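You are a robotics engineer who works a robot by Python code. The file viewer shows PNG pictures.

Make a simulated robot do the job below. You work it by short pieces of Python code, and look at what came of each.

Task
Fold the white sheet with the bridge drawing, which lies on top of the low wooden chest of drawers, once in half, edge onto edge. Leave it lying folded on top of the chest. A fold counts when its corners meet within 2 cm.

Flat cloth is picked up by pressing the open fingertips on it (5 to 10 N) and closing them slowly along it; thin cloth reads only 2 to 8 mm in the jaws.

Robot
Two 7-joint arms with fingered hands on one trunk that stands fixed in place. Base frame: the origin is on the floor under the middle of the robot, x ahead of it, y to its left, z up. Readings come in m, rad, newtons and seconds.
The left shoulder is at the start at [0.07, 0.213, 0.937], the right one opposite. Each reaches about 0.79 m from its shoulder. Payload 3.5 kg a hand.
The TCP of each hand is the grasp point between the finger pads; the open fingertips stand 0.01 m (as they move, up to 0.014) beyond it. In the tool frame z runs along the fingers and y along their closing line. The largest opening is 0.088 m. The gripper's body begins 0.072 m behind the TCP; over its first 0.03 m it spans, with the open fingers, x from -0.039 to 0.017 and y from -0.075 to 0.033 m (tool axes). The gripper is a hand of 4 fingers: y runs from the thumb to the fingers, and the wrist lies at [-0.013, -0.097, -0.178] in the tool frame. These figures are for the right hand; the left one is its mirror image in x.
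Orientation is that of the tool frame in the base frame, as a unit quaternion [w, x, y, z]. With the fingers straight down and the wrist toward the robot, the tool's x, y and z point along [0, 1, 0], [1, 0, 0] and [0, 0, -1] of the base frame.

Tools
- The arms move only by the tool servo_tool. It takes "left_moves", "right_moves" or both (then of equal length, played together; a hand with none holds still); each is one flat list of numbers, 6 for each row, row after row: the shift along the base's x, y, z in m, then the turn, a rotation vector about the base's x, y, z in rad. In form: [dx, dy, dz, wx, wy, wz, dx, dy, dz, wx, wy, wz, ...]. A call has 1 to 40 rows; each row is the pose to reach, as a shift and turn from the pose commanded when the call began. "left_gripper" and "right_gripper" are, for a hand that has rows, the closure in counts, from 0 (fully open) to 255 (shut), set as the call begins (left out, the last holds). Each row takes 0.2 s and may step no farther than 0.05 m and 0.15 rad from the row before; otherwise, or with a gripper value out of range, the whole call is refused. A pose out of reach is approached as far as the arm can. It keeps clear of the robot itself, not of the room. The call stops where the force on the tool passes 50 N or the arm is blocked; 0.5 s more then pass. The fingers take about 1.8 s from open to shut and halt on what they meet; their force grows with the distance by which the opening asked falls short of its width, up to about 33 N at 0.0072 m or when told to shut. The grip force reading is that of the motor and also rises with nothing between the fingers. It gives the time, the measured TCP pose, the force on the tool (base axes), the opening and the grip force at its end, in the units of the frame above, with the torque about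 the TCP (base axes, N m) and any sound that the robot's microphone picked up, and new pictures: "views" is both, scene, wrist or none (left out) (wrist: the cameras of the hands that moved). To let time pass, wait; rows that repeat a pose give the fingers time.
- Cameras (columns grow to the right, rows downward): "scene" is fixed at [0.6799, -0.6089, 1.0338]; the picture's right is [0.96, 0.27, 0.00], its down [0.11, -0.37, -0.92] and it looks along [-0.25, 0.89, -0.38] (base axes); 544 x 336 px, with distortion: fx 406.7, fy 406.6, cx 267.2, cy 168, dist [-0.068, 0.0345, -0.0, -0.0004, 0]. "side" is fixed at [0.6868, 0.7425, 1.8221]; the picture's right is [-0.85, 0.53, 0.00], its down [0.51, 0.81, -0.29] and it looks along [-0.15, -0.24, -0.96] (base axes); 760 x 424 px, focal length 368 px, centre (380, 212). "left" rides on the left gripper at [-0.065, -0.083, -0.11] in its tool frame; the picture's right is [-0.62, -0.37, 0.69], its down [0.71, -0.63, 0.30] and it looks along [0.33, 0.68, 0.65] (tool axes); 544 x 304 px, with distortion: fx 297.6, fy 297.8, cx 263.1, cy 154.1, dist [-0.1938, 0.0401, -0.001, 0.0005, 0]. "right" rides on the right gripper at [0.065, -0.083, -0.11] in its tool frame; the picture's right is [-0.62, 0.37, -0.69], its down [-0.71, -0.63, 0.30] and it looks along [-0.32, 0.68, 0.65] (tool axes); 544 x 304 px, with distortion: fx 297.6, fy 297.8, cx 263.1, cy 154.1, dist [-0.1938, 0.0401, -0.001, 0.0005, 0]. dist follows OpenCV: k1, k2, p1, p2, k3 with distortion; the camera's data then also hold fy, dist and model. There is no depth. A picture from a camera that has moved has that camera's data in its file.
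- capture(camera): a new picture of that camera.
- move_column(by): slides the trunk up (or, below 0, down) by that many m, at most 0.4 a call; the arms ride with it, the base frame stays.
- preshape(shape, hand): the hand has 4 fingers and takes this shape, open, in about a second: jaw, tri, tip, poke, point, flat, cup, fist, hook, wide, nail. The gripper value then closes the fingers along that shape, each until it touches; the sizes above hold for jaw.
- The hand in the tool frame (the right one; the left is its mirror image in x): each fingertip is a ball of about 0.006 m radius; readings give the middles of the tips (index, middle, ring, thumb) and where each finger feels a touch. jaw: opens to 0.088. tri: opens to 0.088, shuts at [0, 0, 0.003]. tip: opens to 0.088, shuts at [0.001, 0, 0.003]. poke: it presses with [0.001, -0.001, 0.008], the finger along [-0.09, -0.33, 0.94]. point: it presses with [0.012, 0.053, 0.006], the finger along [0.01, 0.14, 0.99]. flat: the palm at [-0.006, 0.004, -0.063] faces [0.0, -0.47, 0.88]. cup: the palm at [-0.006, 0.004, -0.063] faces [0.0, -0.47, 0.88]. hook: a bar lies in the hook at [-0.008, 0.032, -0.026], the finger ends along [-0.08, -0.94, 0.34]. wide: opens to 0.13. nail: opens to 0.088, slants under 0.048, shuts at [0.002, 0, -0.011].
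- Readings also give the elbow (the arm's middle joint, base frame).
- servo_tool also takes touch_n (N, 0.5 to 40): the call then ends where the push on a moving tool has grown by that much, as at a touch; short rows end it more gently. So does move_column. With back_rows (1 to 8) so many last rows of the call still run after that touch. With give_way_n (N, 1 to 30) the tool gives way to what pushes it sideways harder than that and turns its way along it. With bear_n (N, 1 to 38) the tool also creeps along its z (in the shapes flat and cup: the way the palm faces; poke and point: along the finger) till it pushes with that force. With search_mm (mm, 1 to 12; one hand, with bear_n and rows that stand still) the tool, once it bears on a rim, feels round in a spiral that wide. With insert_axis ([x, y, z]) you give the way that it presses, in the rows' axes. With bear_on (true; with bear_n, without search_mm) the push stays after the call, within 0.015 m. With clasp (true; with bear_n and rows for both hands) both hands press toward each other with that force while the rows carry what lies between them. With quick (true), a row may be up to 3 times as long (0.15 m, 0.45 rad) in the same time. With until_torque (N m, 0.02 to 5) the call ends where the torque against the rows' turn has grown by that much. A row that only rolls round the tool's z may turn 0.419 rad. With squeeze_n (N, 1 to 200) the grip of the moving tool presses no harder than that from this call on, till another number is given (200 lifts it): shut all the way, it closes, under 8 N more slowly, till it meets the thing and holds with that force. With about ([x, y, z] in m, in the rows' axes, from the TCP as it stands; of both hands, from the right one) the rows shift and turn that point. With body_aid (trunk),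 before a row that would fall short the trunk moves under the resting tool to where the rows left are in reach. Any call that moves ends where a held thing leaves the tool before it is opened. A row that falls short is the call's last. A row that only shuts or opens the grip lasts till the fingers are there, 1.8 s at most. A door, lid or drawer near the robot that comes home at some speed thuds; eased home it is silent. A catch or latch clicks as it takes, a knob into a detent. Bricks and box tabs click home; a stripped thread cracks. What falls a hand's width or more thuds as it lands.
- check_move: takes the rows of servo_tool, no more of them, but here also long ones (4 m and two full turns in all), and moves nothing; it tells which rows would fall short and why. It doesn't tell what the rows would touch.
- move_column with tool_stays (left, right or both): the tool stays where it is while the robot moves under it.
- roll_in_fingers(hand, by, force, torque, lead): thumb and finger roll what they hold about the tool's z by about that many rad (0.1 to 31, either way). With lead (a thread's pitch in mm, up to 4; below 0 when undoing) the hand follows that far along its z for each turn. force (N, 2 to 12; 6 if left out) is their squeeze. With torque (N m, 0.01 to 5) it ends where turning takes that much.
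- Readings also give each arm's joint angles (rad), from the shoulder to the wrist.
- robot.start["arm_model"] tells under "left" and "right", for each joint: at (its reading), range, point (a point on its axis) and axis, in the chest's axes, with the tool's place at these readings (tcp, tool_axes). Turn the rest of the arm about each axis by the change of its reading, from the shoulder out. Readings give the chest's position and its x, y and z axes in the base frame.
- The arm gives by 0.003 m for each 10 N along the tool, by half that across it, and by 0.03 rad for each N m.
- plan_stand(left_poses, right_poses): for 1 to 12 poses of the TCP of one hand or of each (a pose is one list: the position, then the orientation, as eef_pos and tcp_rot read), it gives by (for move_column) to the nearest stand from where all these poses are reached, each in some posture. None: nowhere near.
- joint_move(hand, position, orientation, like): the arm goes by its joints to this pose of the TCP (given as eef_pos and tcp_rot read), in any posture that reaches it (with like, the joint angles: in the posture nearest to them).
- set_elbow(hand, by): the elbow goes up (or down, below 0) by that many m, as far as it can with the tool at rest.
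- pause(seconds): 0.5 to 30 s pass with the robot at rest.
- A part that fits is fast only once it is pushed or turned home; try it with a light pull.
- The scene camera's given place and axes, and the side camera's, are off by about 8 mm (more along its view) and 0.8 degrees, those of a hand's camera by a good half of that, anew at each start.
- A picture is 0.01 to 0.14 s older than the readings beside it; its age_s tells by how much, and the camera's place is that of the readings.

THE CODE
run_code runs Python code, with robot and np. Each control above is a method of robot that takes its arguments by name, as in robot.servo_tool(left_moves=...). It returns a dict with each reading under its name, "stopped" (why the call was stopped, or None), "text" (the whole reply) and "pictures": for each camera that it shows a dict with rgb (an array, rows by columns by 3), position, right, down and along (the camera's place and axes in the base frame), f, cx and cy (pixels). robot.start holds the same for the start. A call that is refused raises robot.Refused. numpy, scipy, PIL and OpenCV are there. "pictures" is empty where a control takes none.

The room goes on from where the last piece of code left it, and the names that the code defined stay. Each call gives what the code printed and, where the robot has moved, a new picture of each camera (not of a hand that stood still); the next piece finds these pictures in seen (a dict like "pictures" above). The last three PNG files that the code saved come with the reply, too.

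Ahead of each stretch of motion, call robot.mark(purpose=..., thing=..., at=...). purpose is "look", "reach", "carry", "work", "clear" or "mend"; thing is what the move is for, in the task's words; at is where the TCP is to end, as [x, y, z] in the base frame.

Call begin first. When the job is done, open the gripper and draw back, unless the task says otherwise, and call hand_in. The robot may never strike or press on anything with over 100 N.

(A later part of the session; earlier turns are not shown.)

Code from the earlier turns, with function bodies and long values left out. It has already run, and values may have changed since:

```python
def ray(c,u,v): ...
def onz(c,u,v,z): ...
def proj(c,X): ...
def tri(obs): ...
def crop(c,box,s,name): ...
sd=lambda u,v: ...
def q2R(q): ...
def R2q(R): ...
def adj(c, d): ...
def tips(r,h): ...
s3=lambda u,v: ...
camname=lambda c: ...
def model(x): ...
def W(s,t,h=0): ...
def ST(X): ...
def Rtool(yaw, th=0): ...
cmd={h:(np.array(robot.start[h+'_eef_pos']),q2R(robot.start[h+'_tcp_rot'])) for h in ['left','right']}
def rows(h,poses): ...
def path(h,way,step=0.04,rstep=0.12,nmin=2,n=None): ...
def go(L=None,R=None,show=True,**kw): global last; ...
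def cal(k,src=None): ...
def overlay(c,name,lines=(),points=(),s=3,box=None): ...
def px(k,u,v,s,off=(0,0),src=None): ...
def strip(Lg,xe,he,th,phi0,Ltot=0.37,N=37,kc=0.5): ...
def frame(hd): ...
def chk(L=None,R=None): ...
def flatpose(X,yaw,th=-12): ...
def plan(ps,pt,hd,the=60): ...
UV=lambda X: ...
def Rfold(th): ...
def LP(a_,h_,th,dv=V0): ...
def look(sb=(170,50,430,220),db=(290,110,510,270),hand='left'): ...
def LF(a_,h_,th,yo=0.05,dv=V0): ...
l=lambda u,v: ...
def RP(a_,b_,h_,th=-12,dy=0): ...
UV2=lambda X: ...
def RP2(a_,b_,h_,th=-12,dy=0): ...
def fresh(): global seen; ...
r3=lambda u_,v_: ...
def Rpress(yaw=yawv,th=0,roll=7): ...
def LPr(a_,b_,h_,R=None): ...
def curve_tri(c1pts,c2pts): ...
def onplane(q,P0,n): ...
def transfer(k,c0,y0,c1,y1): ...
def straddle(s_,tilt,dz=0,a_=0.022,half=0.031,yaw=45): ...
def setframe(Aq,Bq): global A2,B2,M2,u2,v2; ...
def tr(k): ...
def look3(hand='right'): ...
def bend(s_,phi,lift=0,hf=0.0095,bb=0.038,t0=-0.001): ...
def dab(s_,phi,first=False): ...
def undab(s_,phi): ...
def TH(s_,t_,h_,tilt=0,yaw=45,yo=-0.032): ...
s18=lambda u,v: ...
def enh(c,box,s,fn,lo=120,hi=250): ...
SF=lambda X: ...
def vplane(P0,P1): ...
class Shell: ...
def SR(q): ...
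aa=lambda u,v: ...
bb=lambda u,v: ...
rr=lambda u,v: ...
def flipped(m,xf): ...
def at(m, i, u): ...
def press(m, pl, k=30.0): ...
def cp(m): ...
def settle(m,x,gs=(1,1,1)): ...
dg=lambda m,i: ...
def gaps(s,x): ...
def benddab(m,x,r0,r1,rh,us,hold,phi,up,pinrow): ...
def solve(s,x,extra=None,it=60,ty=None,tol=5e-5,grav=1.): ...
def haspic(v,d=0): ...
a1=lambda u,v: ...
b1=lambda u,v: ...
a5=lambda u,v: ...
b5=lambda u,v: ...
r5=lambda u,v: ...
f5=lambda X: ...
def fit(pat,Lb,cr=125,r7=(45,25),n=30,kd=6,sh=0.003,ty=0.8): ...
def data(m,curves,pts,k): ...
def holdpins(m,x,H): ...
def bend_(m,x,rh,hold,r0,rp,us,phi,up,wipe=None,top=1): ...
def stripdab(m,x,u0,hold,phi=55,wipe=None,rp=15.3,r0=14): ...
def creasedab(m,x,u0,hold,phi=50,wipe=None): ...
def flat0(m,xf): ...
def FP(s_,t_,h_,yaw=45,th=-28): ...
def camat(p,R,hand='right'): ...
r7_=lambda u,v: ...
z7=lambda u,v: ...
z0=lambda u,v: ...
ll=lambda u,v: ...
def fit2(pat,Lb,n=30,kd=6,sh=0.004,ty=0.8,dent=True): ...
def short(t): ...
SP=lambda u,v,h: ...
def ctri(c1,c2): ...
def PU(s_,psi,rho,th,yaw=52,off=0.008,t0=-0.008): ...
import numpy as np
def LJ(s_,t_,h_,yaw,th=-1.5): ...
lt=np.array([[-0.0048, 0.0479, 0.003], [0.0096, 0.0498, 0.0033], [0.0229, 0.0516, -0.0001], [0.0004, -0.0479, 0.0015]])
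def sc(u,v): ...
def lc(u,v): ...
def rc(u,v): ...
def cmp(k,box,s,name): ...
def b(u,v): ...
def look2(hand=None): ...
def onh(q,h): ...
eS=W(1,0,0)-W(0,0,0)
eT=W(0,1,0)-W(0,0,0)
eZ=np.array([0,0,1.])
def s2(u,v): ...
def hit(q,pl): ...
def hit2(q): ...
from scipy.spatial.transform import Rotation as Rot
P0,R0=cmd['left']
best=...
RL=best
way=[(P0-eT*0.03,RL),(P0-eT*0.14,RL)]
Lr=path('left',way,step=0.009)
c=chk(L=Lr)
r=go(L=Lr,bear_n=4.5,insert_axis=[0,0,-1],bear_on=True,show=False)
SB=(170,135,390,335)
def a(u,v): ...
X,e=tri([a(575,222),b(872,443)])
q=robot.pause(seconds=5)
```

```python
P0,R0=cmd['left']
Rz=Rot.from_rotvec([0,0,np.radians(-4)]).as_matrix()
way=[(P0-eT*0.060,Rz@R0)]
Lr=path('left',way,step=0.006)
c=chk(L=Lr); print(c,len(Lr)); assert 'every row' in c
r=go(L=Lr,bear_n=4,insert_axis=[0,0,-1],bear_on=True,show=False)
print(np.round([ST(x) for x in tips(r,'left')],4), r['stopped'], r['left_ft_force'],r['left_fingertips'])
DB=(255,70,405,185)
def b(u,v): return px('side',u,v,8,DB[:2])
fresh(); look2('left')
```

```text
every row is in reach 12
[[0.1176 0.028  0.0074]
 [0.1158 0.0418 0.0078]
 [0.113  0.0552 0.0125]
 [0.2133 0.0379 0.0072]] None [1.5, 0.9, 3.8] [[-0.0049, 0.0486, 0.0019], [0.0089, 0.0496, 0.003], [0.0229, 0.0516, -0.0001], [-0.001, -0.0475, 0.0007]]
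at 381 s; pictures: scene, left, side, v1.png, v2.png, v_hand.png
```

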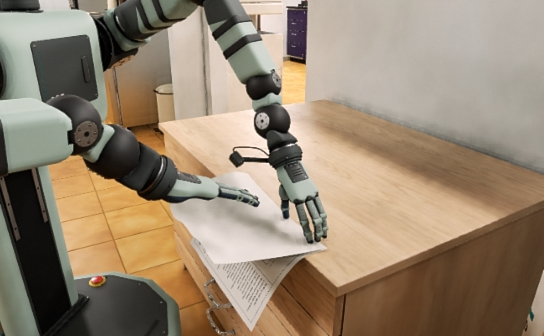

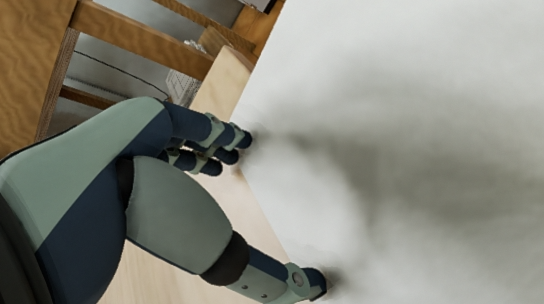

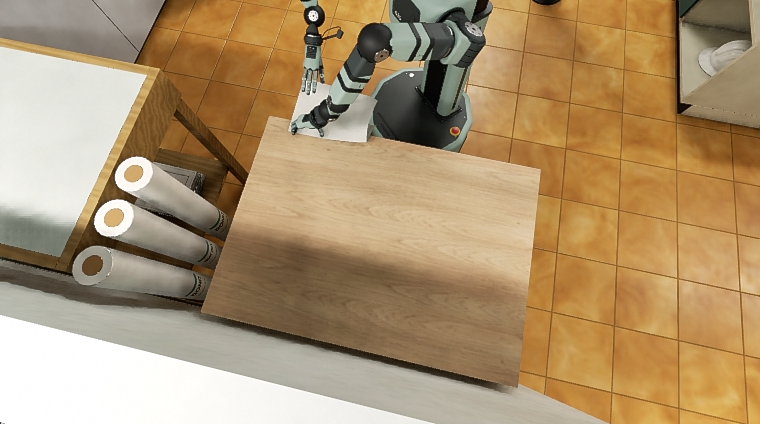

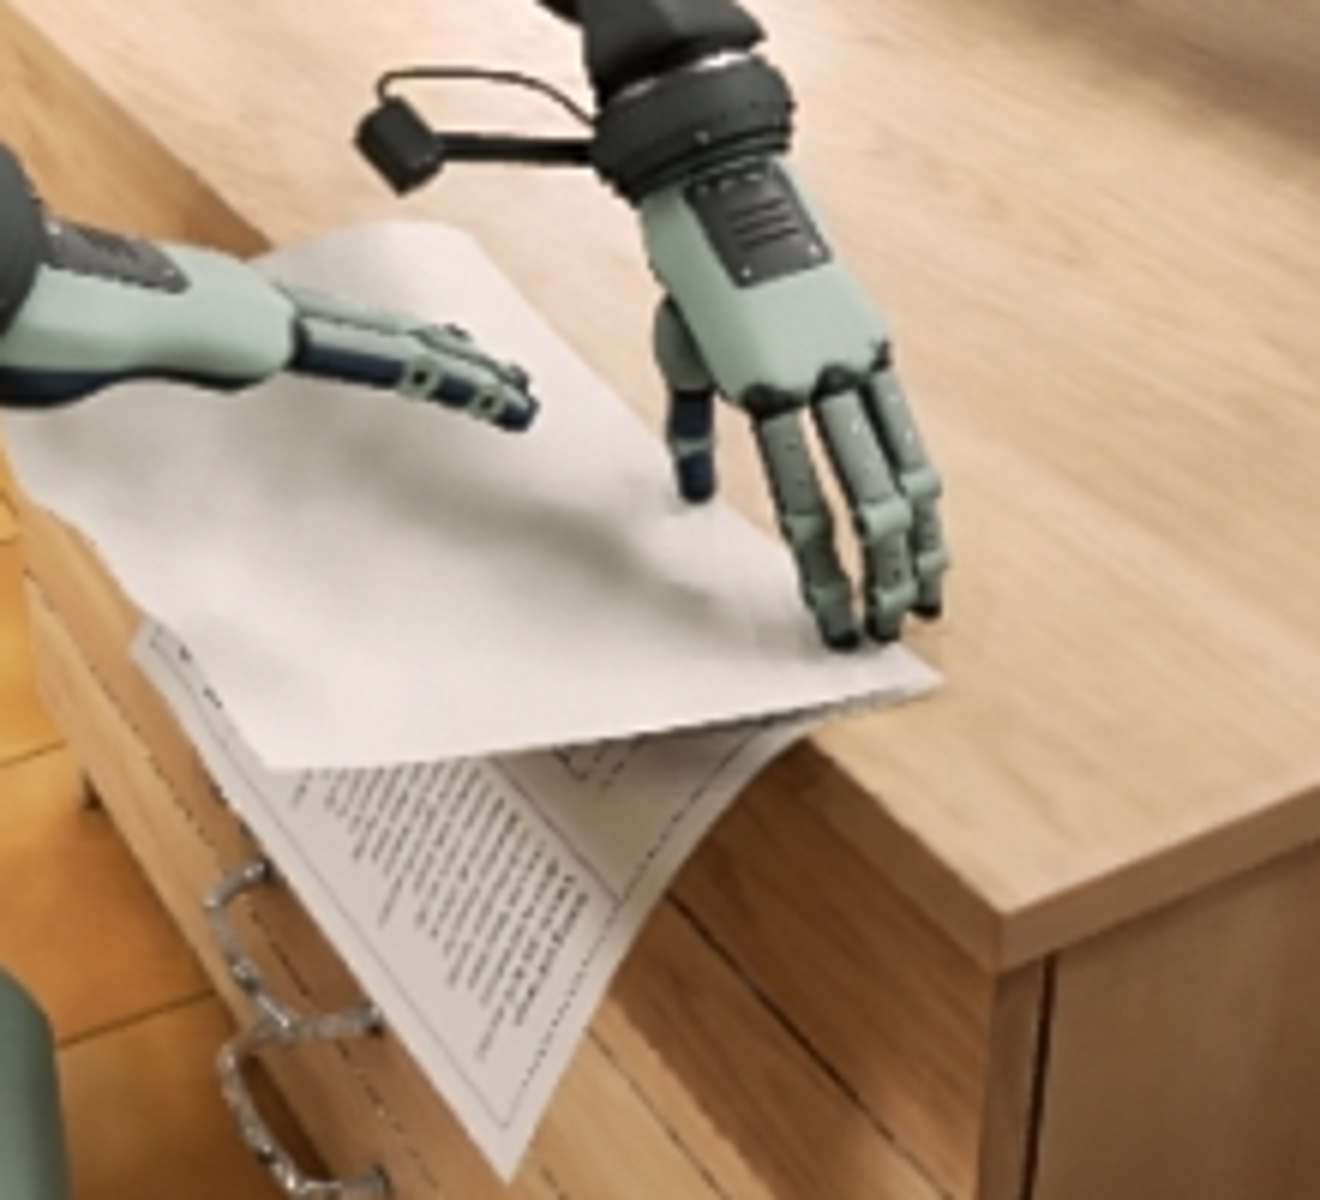

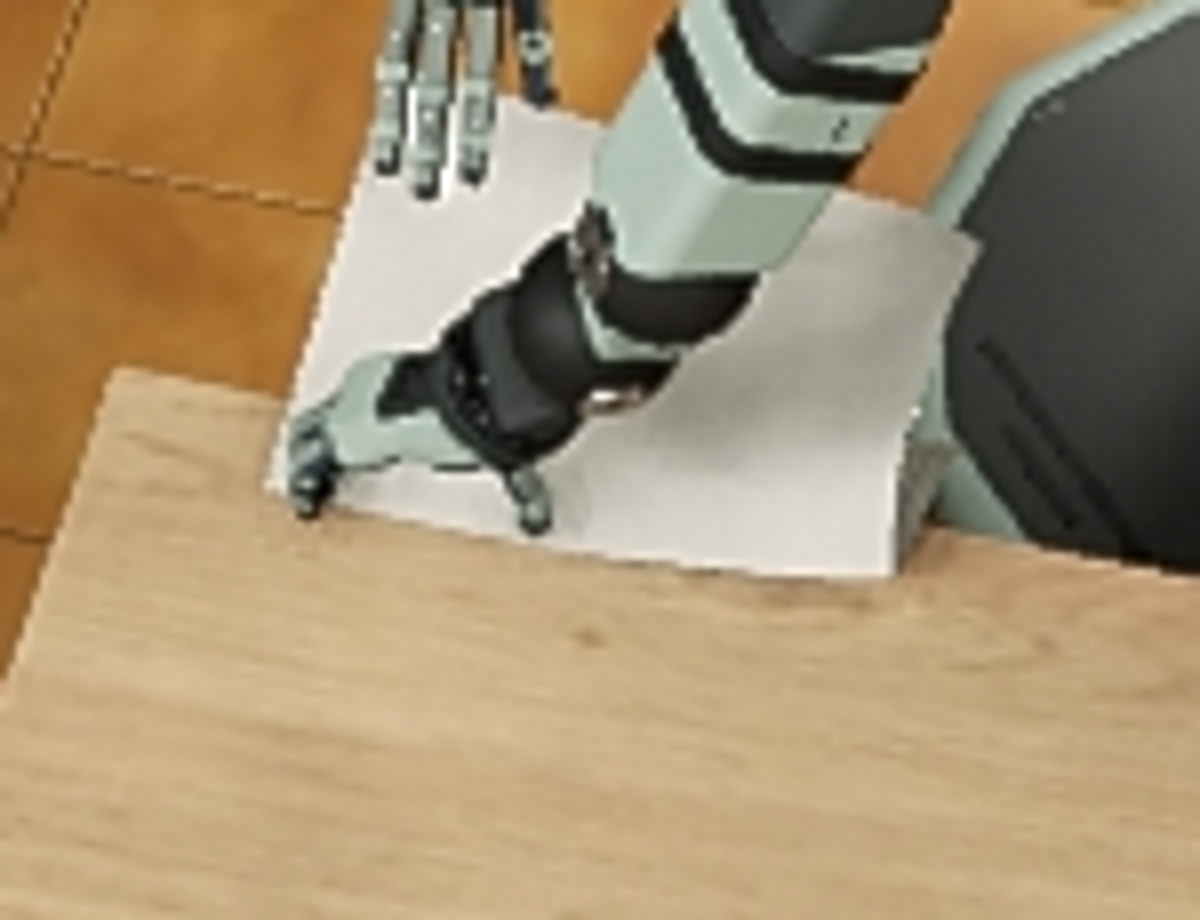

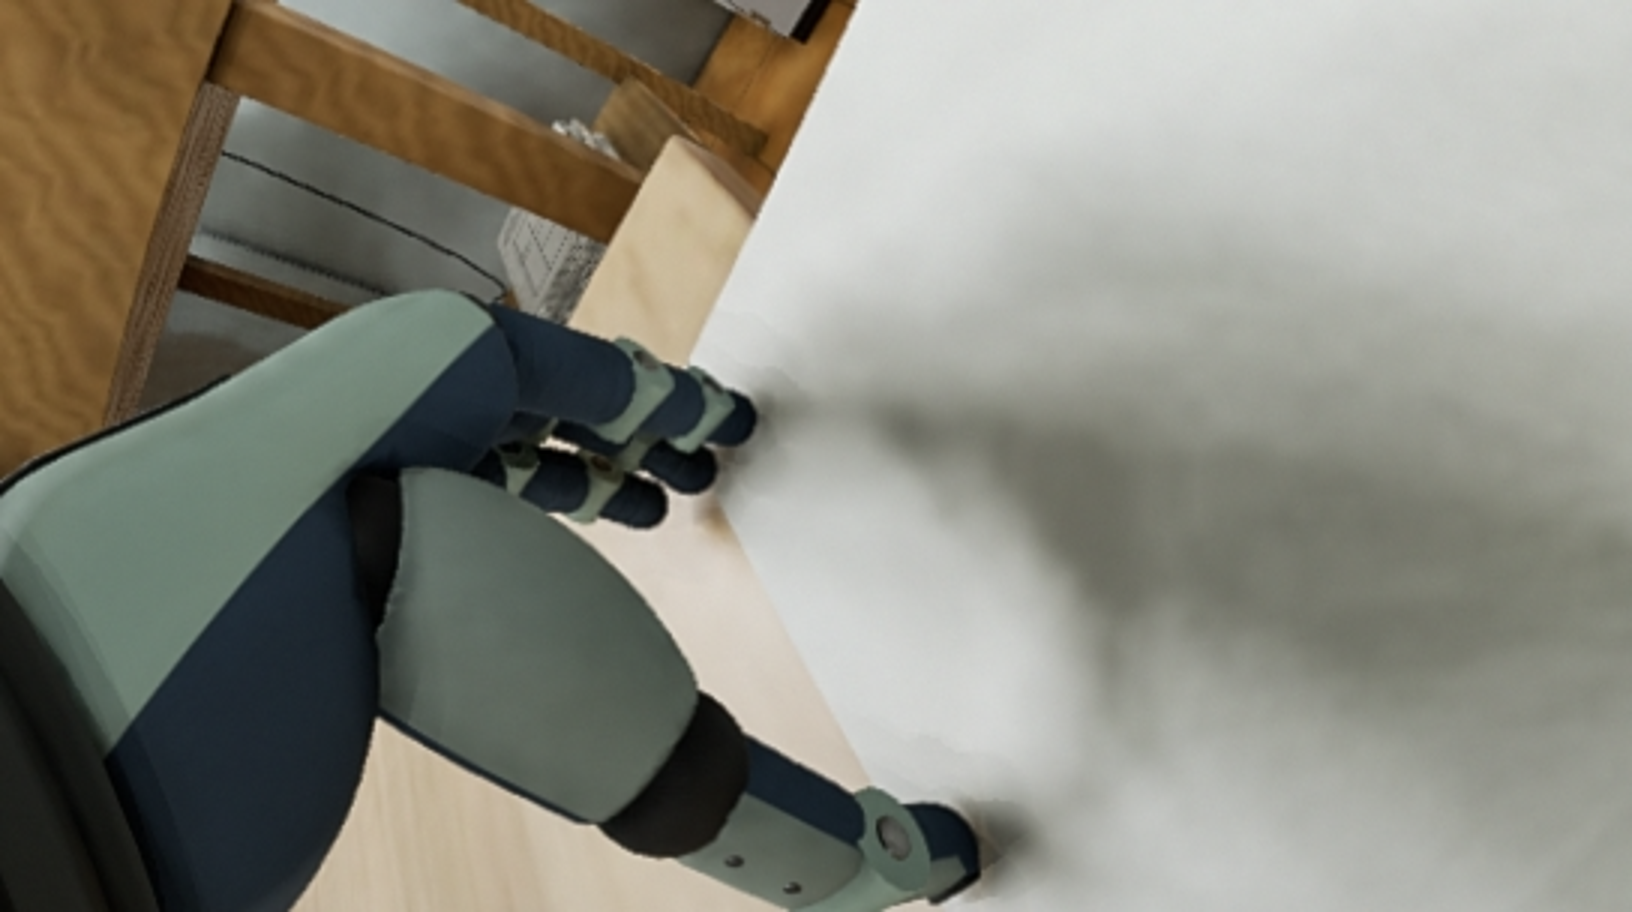

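```python
print('crease B',np.round(onh(a(944,682),0.002),4),np.round(onh(b(264,490),0.002),4))
for q in [(900,648),(790,553),(730,512)]: print(q,np.round(onh(a(*q),0.002),4))
for q in [(720,505),(790,630),(872,780),(945,908)]: print('L',q,np.round(onh(l(*q),0.002),4))
for q in [(380,510),(480,528),(580,548)]: print('side',q,np.round(onh(b(*q),0.002),4))
Pn=W(0.088,0,0)
for q in [(870,708),(830,720),(780,755),(740,795),(700,840),(620,955),(560,1075),(508,1182)]: print('low',np.round(ST(onplane(a(*q),Pn,eS)),4))
for q in [(800,708),(600,740),(400,763),(270,768)]: print('up',np.round(ST(onplane(a(*q),Pn,eS)),4))
X,e=tri([a(8,432),b(980,242)]); print('D',np.round(ST(X),4),e)
way=[FP(0.08,-0.075,0.095,48,-12),FP(0.02,-0.085,0.06,47,-18),FP(0.02,-0.09,-0.03,47,-30),FP(0.10,-0.08,-0.035,47,-33),FP(0.145,-0.06,-0.032,47,-33),FP(0.15,-0.012,-0.024,46,-33)]
print(chk(R=way))
```

```text
crease B [0.0864 0.0465 0.002 ] [0.0859 0.0487 0.002 ]
(900, 648) [0.1072 0.0458 0.002 ]
(790, 553) [0.1686 0.0474 0.002 ]
(730, 512) [0.1998 0.0445 0.002 ]
L (720, 505) [0.1207 0.0459 0.002 ]
L (790, 630) [0.1591 0.0455 0.002 ]
L (872, 780) [0.1935 0.0458 0.002 ]
L (945, 908) [0.2177 0.0457 0.002 ]
side (380, 510) [0.1405 0.0471 0.002 ]
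side (480, 528) [0.1875 0.0462 0.002 ]
side (580, 548) [0.2345 0.0463 0.002 ]
low [0.088  0.0214 0.0006]
low [0.088  0.0075 0.0013]
low [ 0.088  -0.0093 -0.0048]
low [ 0.088  -0.0224 -0.0137]
low [ 0.088  -0.0354 -0.0244]
low [ 0.088  -0.0611 -0.0546]
low [ 0.088  -0.0806 -0.0897]
low [ 0.088  -0.0978 -0.1219]
up [ 0.088  -0.0031  0.009 ]
up [ 0.088  -0.0677  0.0209]
up [ 0.088  -0.1262  0.0342]
up [ 0.088  -0.1612  0.0451]
D [ 0.3756 -0.1463  0.0001] [np.float64(0.0023), np.float64(0.0023)]
every row is in reach
at 383 s; pictures: scene, side
```

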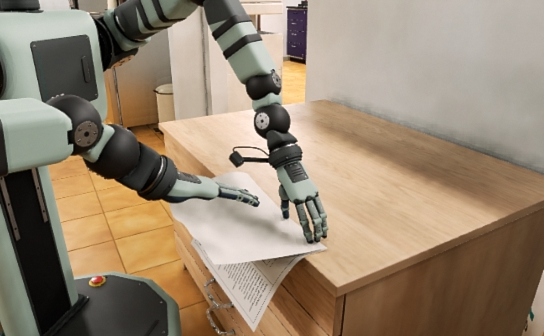

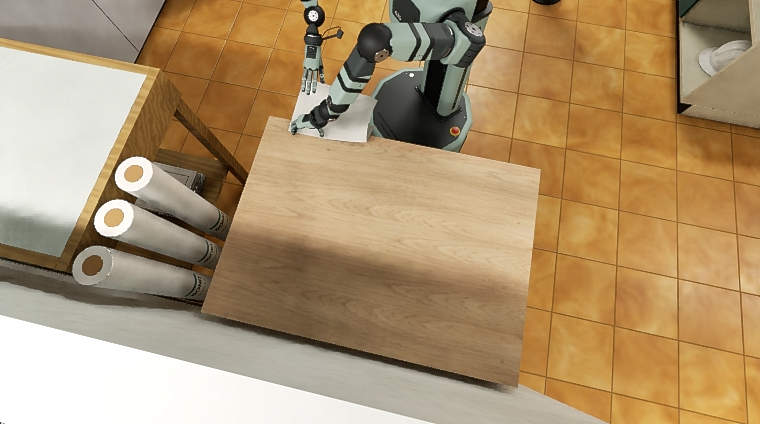

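```python
q=px('side',160,69,1,(0,0))
for z in [0.7,0.8,0.9,1.0]:
    X=onplane(q,np.array([0,0,z]),eZ); print(z,np.round(X,3),np.round(ST(X),3))
q=px('side',246,180,1,(0,0)); X=onplane(q,np.array([0,0,0.]),eZ); print('leg foot',np.round(X,3),np.round(ST(X),3))
P=FP(0.012,-0.09,-0.03,47,-30); print(P[0], 'wrist',P[0]+P[1]@np.array([-0.013,-0.097,-0.178]), ST(P[0]+P[1]@np.array([-0.013,-0.097,-0.178])))
for th in [-30,-33,-38]:
    P=FP(0.145,-0.06,-0.032,47,th)
    print(th,'cam',np.round(ST(P[0]+P[1]@np.array([0.065,-0.083,-0.11])),3),'wrist',np.round(ST(P[0]+P[1]@np.array([-0.013,-0.097,-0.178])),3),'palm',np.round(ST(P[0]+P[1]@np.array([-0.006,0.004,-0.063])),3))
```

```text
0.7 [ 0.894 -0.429  0.7  ] [-0.405 -0.055  0.081]
0.8 [ 0.875 -0.324  0.8  ] [-0.318  0.006  0.181]
0.9 [ 0.857 -0.22   0.9  ] [-0.231  0.067  0.281]
1.0 [ 0.838 -0.115  1.   ] [-0.145  0.128  0.381]
leg foot [ 0.91  -0.258  0.   ] [-0.296  0.077 -0.619]
[ 0.52006029 -0.2032641   0.52961417] wrist [ 0.41157913 -0.33865753  0.63526669] [-0.00094516 -0.33175923  0.01626669]
-30 cam [ 0.212 -0.258 -0.038] wrist [ 0.132 -0.302  0.014] palm [ 0.144 -0.157 -0.035]
-33 cam [ 0.212 -0.258 -0.048] wrist [ 0.132 -0.304  0.002] palm [ 0.144 -0.157 -0.04 ]
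-38 cam [ 0.212 -0.256 -0.065] wrist [ 0.132 -0.306 -0.02 ] palm [ 0.144 -0.156 -0.048]
at 383 s; pictures: none, as the robot has not moved
```

```python
way=[FP(0.07,-0.072,0.098,47,-12),FP(0.018,-0.078,0.075,46,-16),FP(0.010,-0.08,0.02,46,-27),FP(0.02,-0.08,-0.026,46,-34),FP(0.08,-0.078,-0.028,46,-34),FP(0.125,-0.068,-0.026,46,-34),FP(0.133,-0.045,-0.018,46,-34)]
Rr=path('right',way,step=0.026)
sv=cmd['right']; cmd['right']=way[-1]
way2=[FP(0.133,-0.03,-0.017,46,-34),FP(0.133,-0.0145,-0.018,46,-34)]
Rr+=path('right',way2,step=0.005); cmd['right']=sv
c=chk(R=Rr); print(c,len(Rr)); assert 'every row' in c
robot.mark(purpose='mend',thing='white sheet with the bridge drawing',at=[float(x) for x in way2[-1][0]])
r=go(R=Rr,show=False)
print(np.round([ST(x) for x in tips(r,'right')],4), r['stopped'], r['right_ft_force'], r['left_ft_force'])
fresh(); look2('left')
crop(seen['scene'],(270,225,340,295),15,'v2.png')
```

```text
every row is in reach 27
[[ 0.1501 -0.0224 -0.0157]
 [ 0.1322 -0.014  -0.0171]
 [ 0.1129 -0.0213 -0.0176]
 [ 0.1736 -0.0626 -0.0213]] None [-0.3, -0.3, 0.0] [-0.7, 0.6, 4.1]
at 391 s; pictures: scene, right, side, v1.png, v_hand.png, v2.png
```

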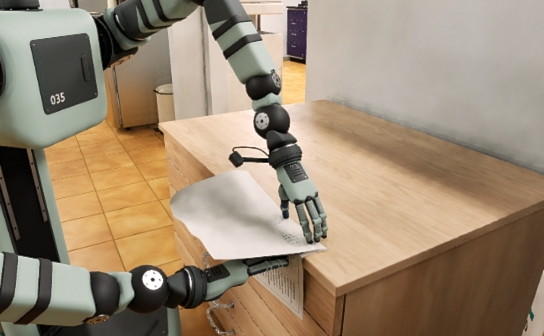

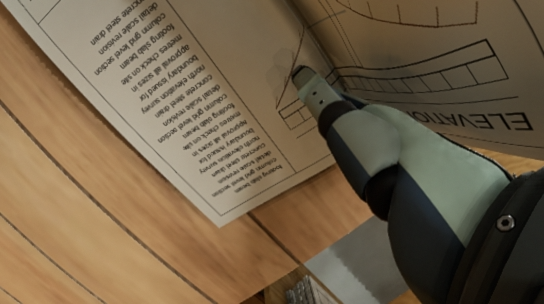

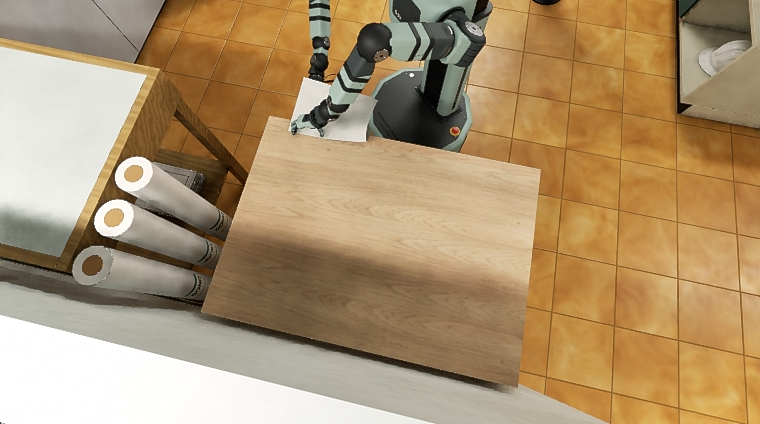

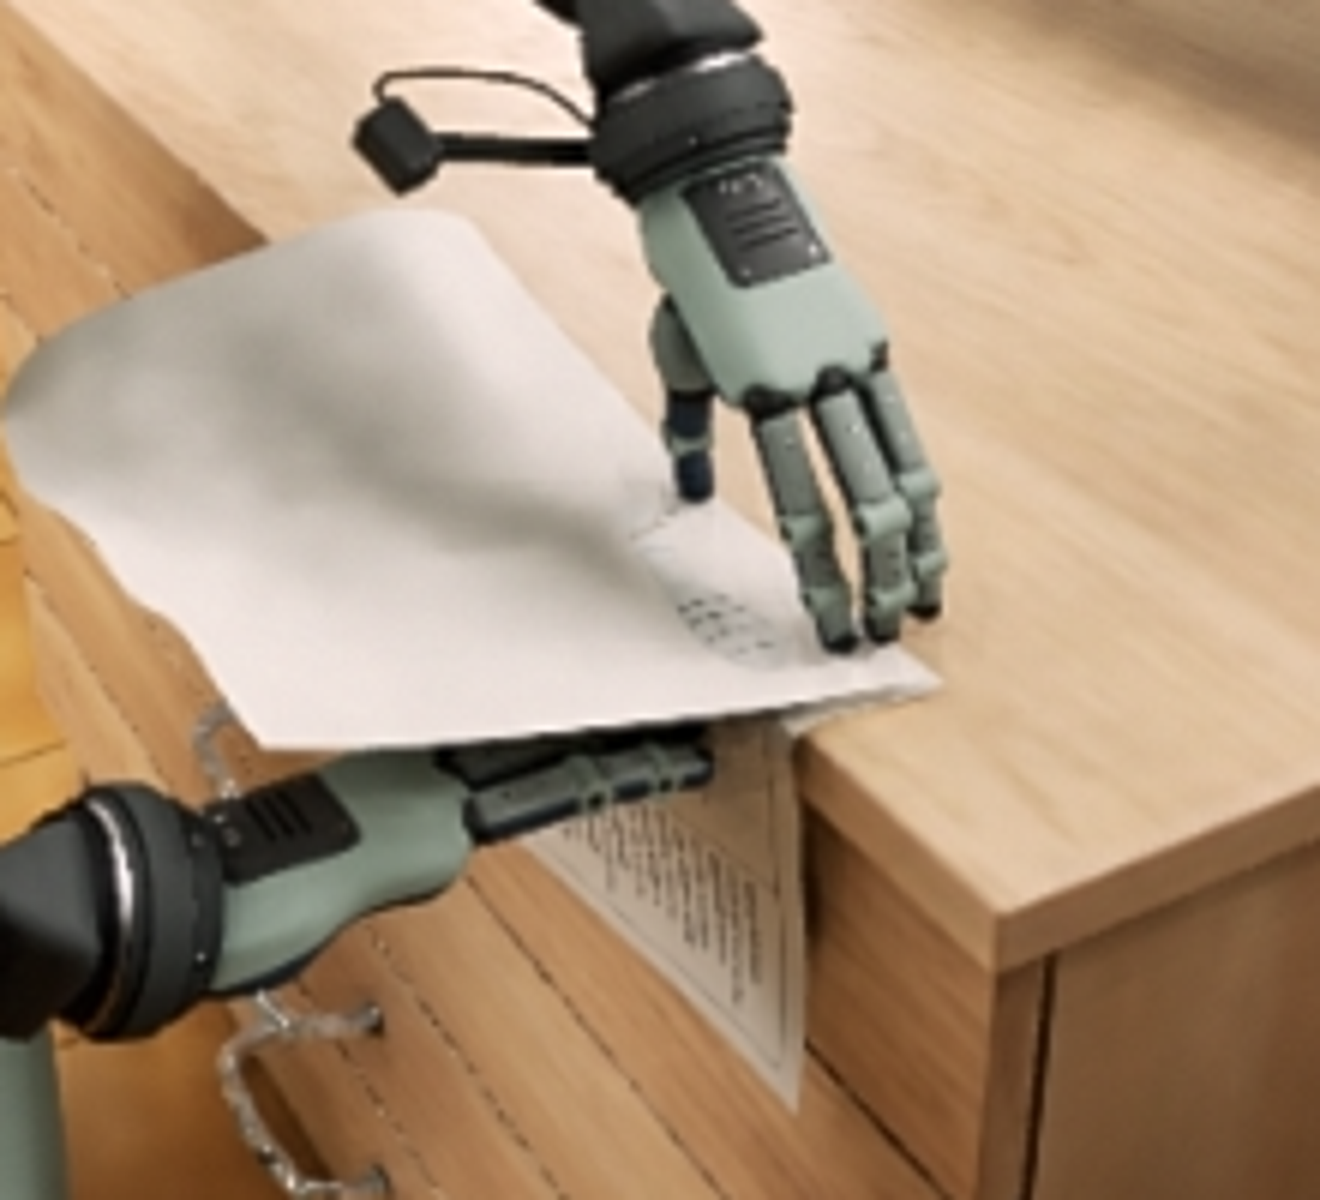

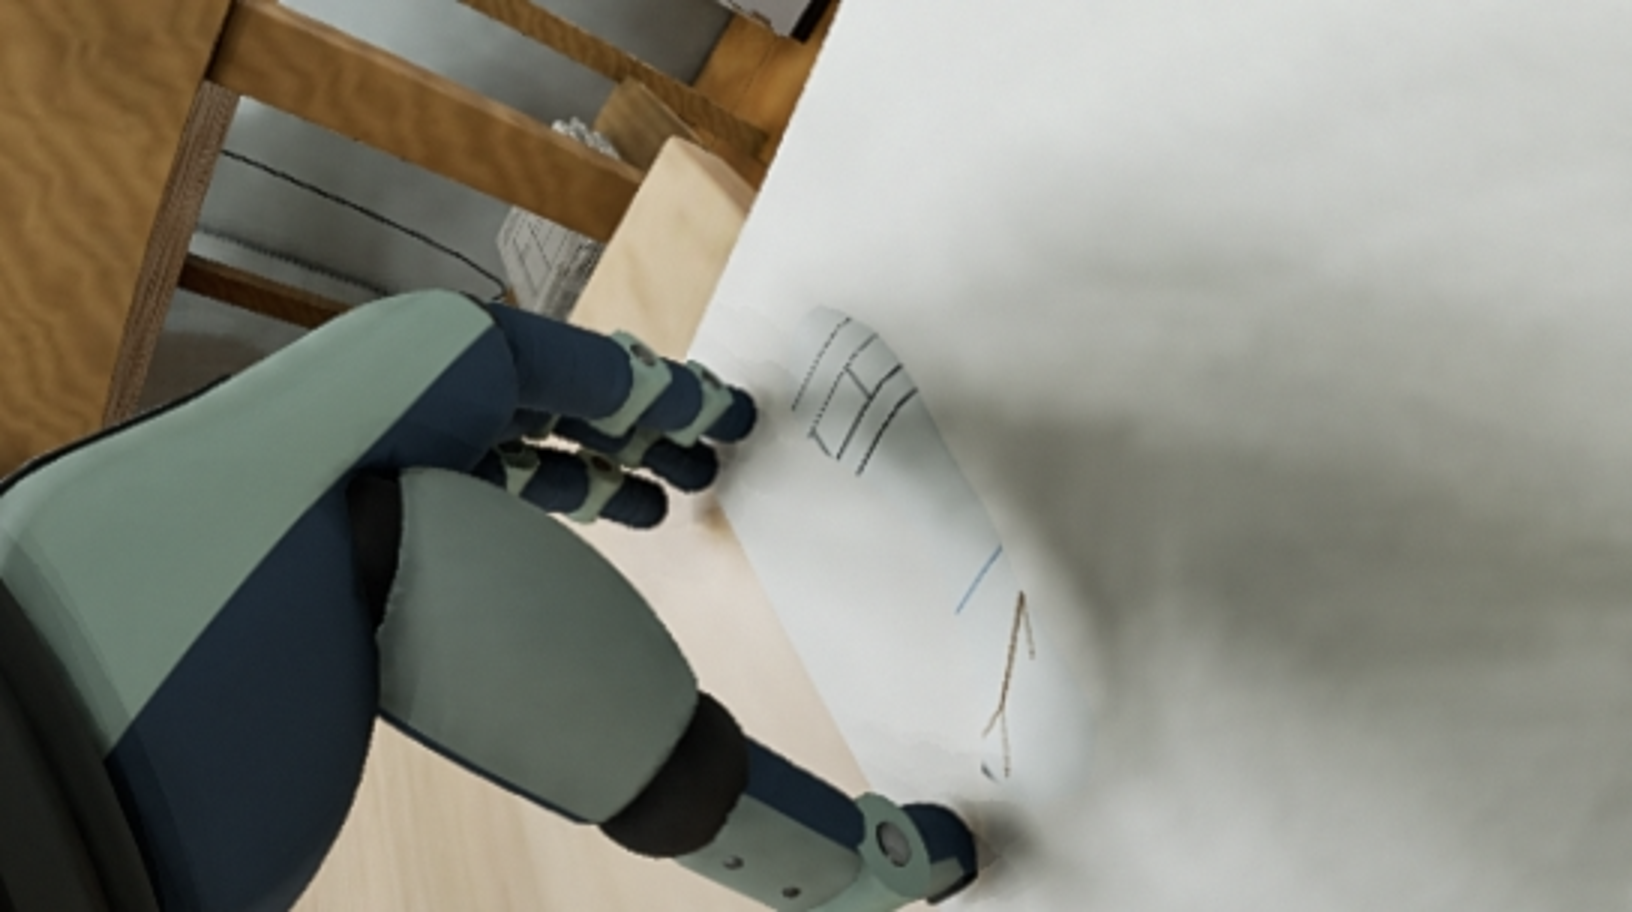

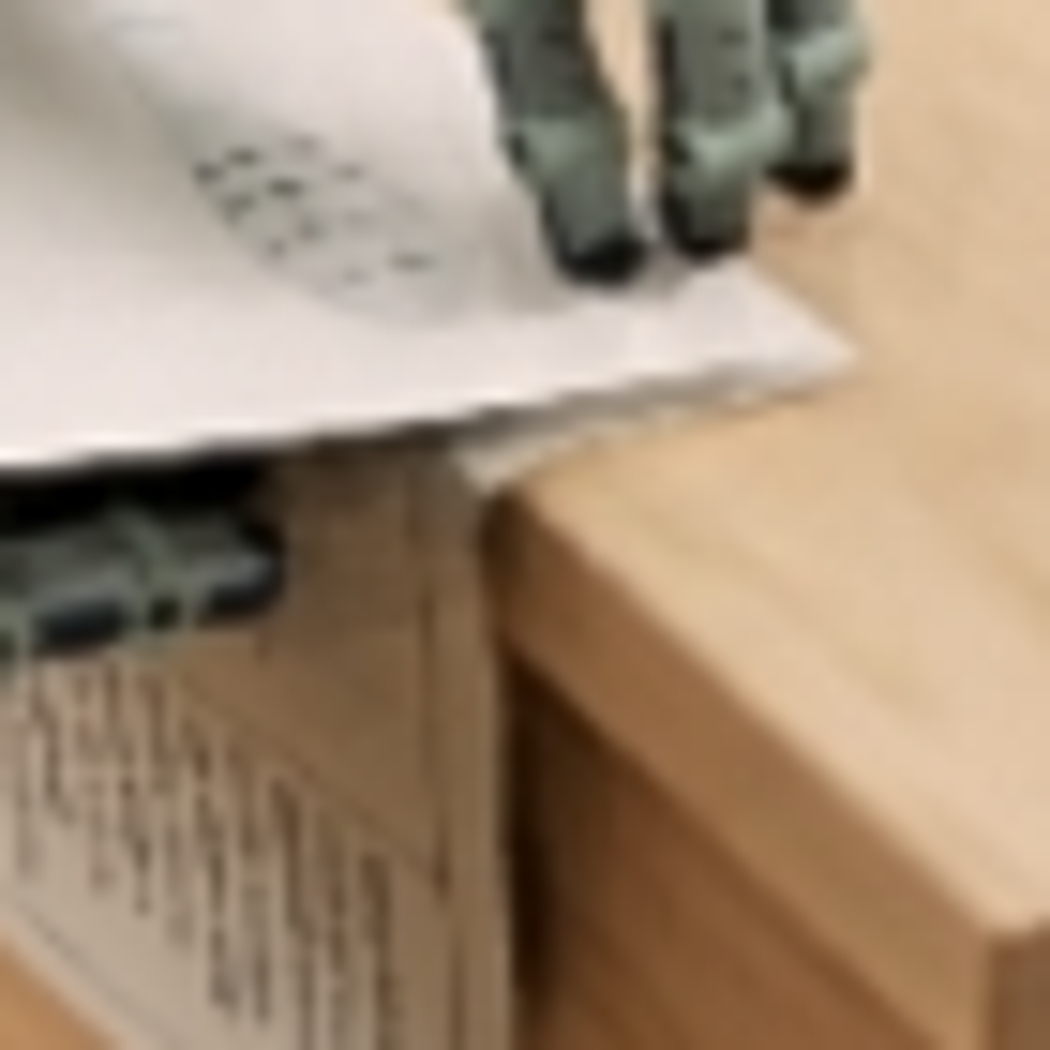

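```python
for q in [(790,738),(798,800),(805,900),(803,1020),(797,1115)]: print('low bent',np.round(ST(onplane(a(*q),Pn,eS)),4))
way=[FP(0.133,-0.04,-0.018,46,-34),FP(0.133,-0.072,-0.024,46,-34)]
Rr=path('right',way,step=0.01)
c=chk(R=Rr); print(c,len(Rr)); assert 'every row' in c
robot.mark(purpose='mend',thing='white sheet with the bridge drawing',at=[float(x) for x in way[-1][0]])
r=go(R=Rr,show=False)
print(np.round([ST(x) for x in tips(r,'right')],4), r['stopped'], r['right_ft_force'], r['left_ft_force'])
fresh(); look2('left')
crop(seen['scene'],(270,225,340,295),15,'v2.png')
```

```text
low bent [ 0.088  -0.0061 -0.0001]
low bent [ 0.088  -0.0024 -0.0228]
low bent [ 0.088   0.0017 -0.0603]
low bent [ 0.088   0.003  -0.1063]
low bent [ 0.088   0.0024 -0.1438]
every row is in reach 7
[[ 0.1504 -0.0829 -0.0237]
 [ 0.1325 -0.0746 -0.0251]
 [ 0.1132 -0.0818 -0.0256]
 [ 0.1739 -0.1231 -0.0293]] None [0.1, -0.4, 1.3] [-0.6, -0.7, 5.1]
at 396 s; pictures: scene, right, side, v1.png, v_hand.png, v2.png
```

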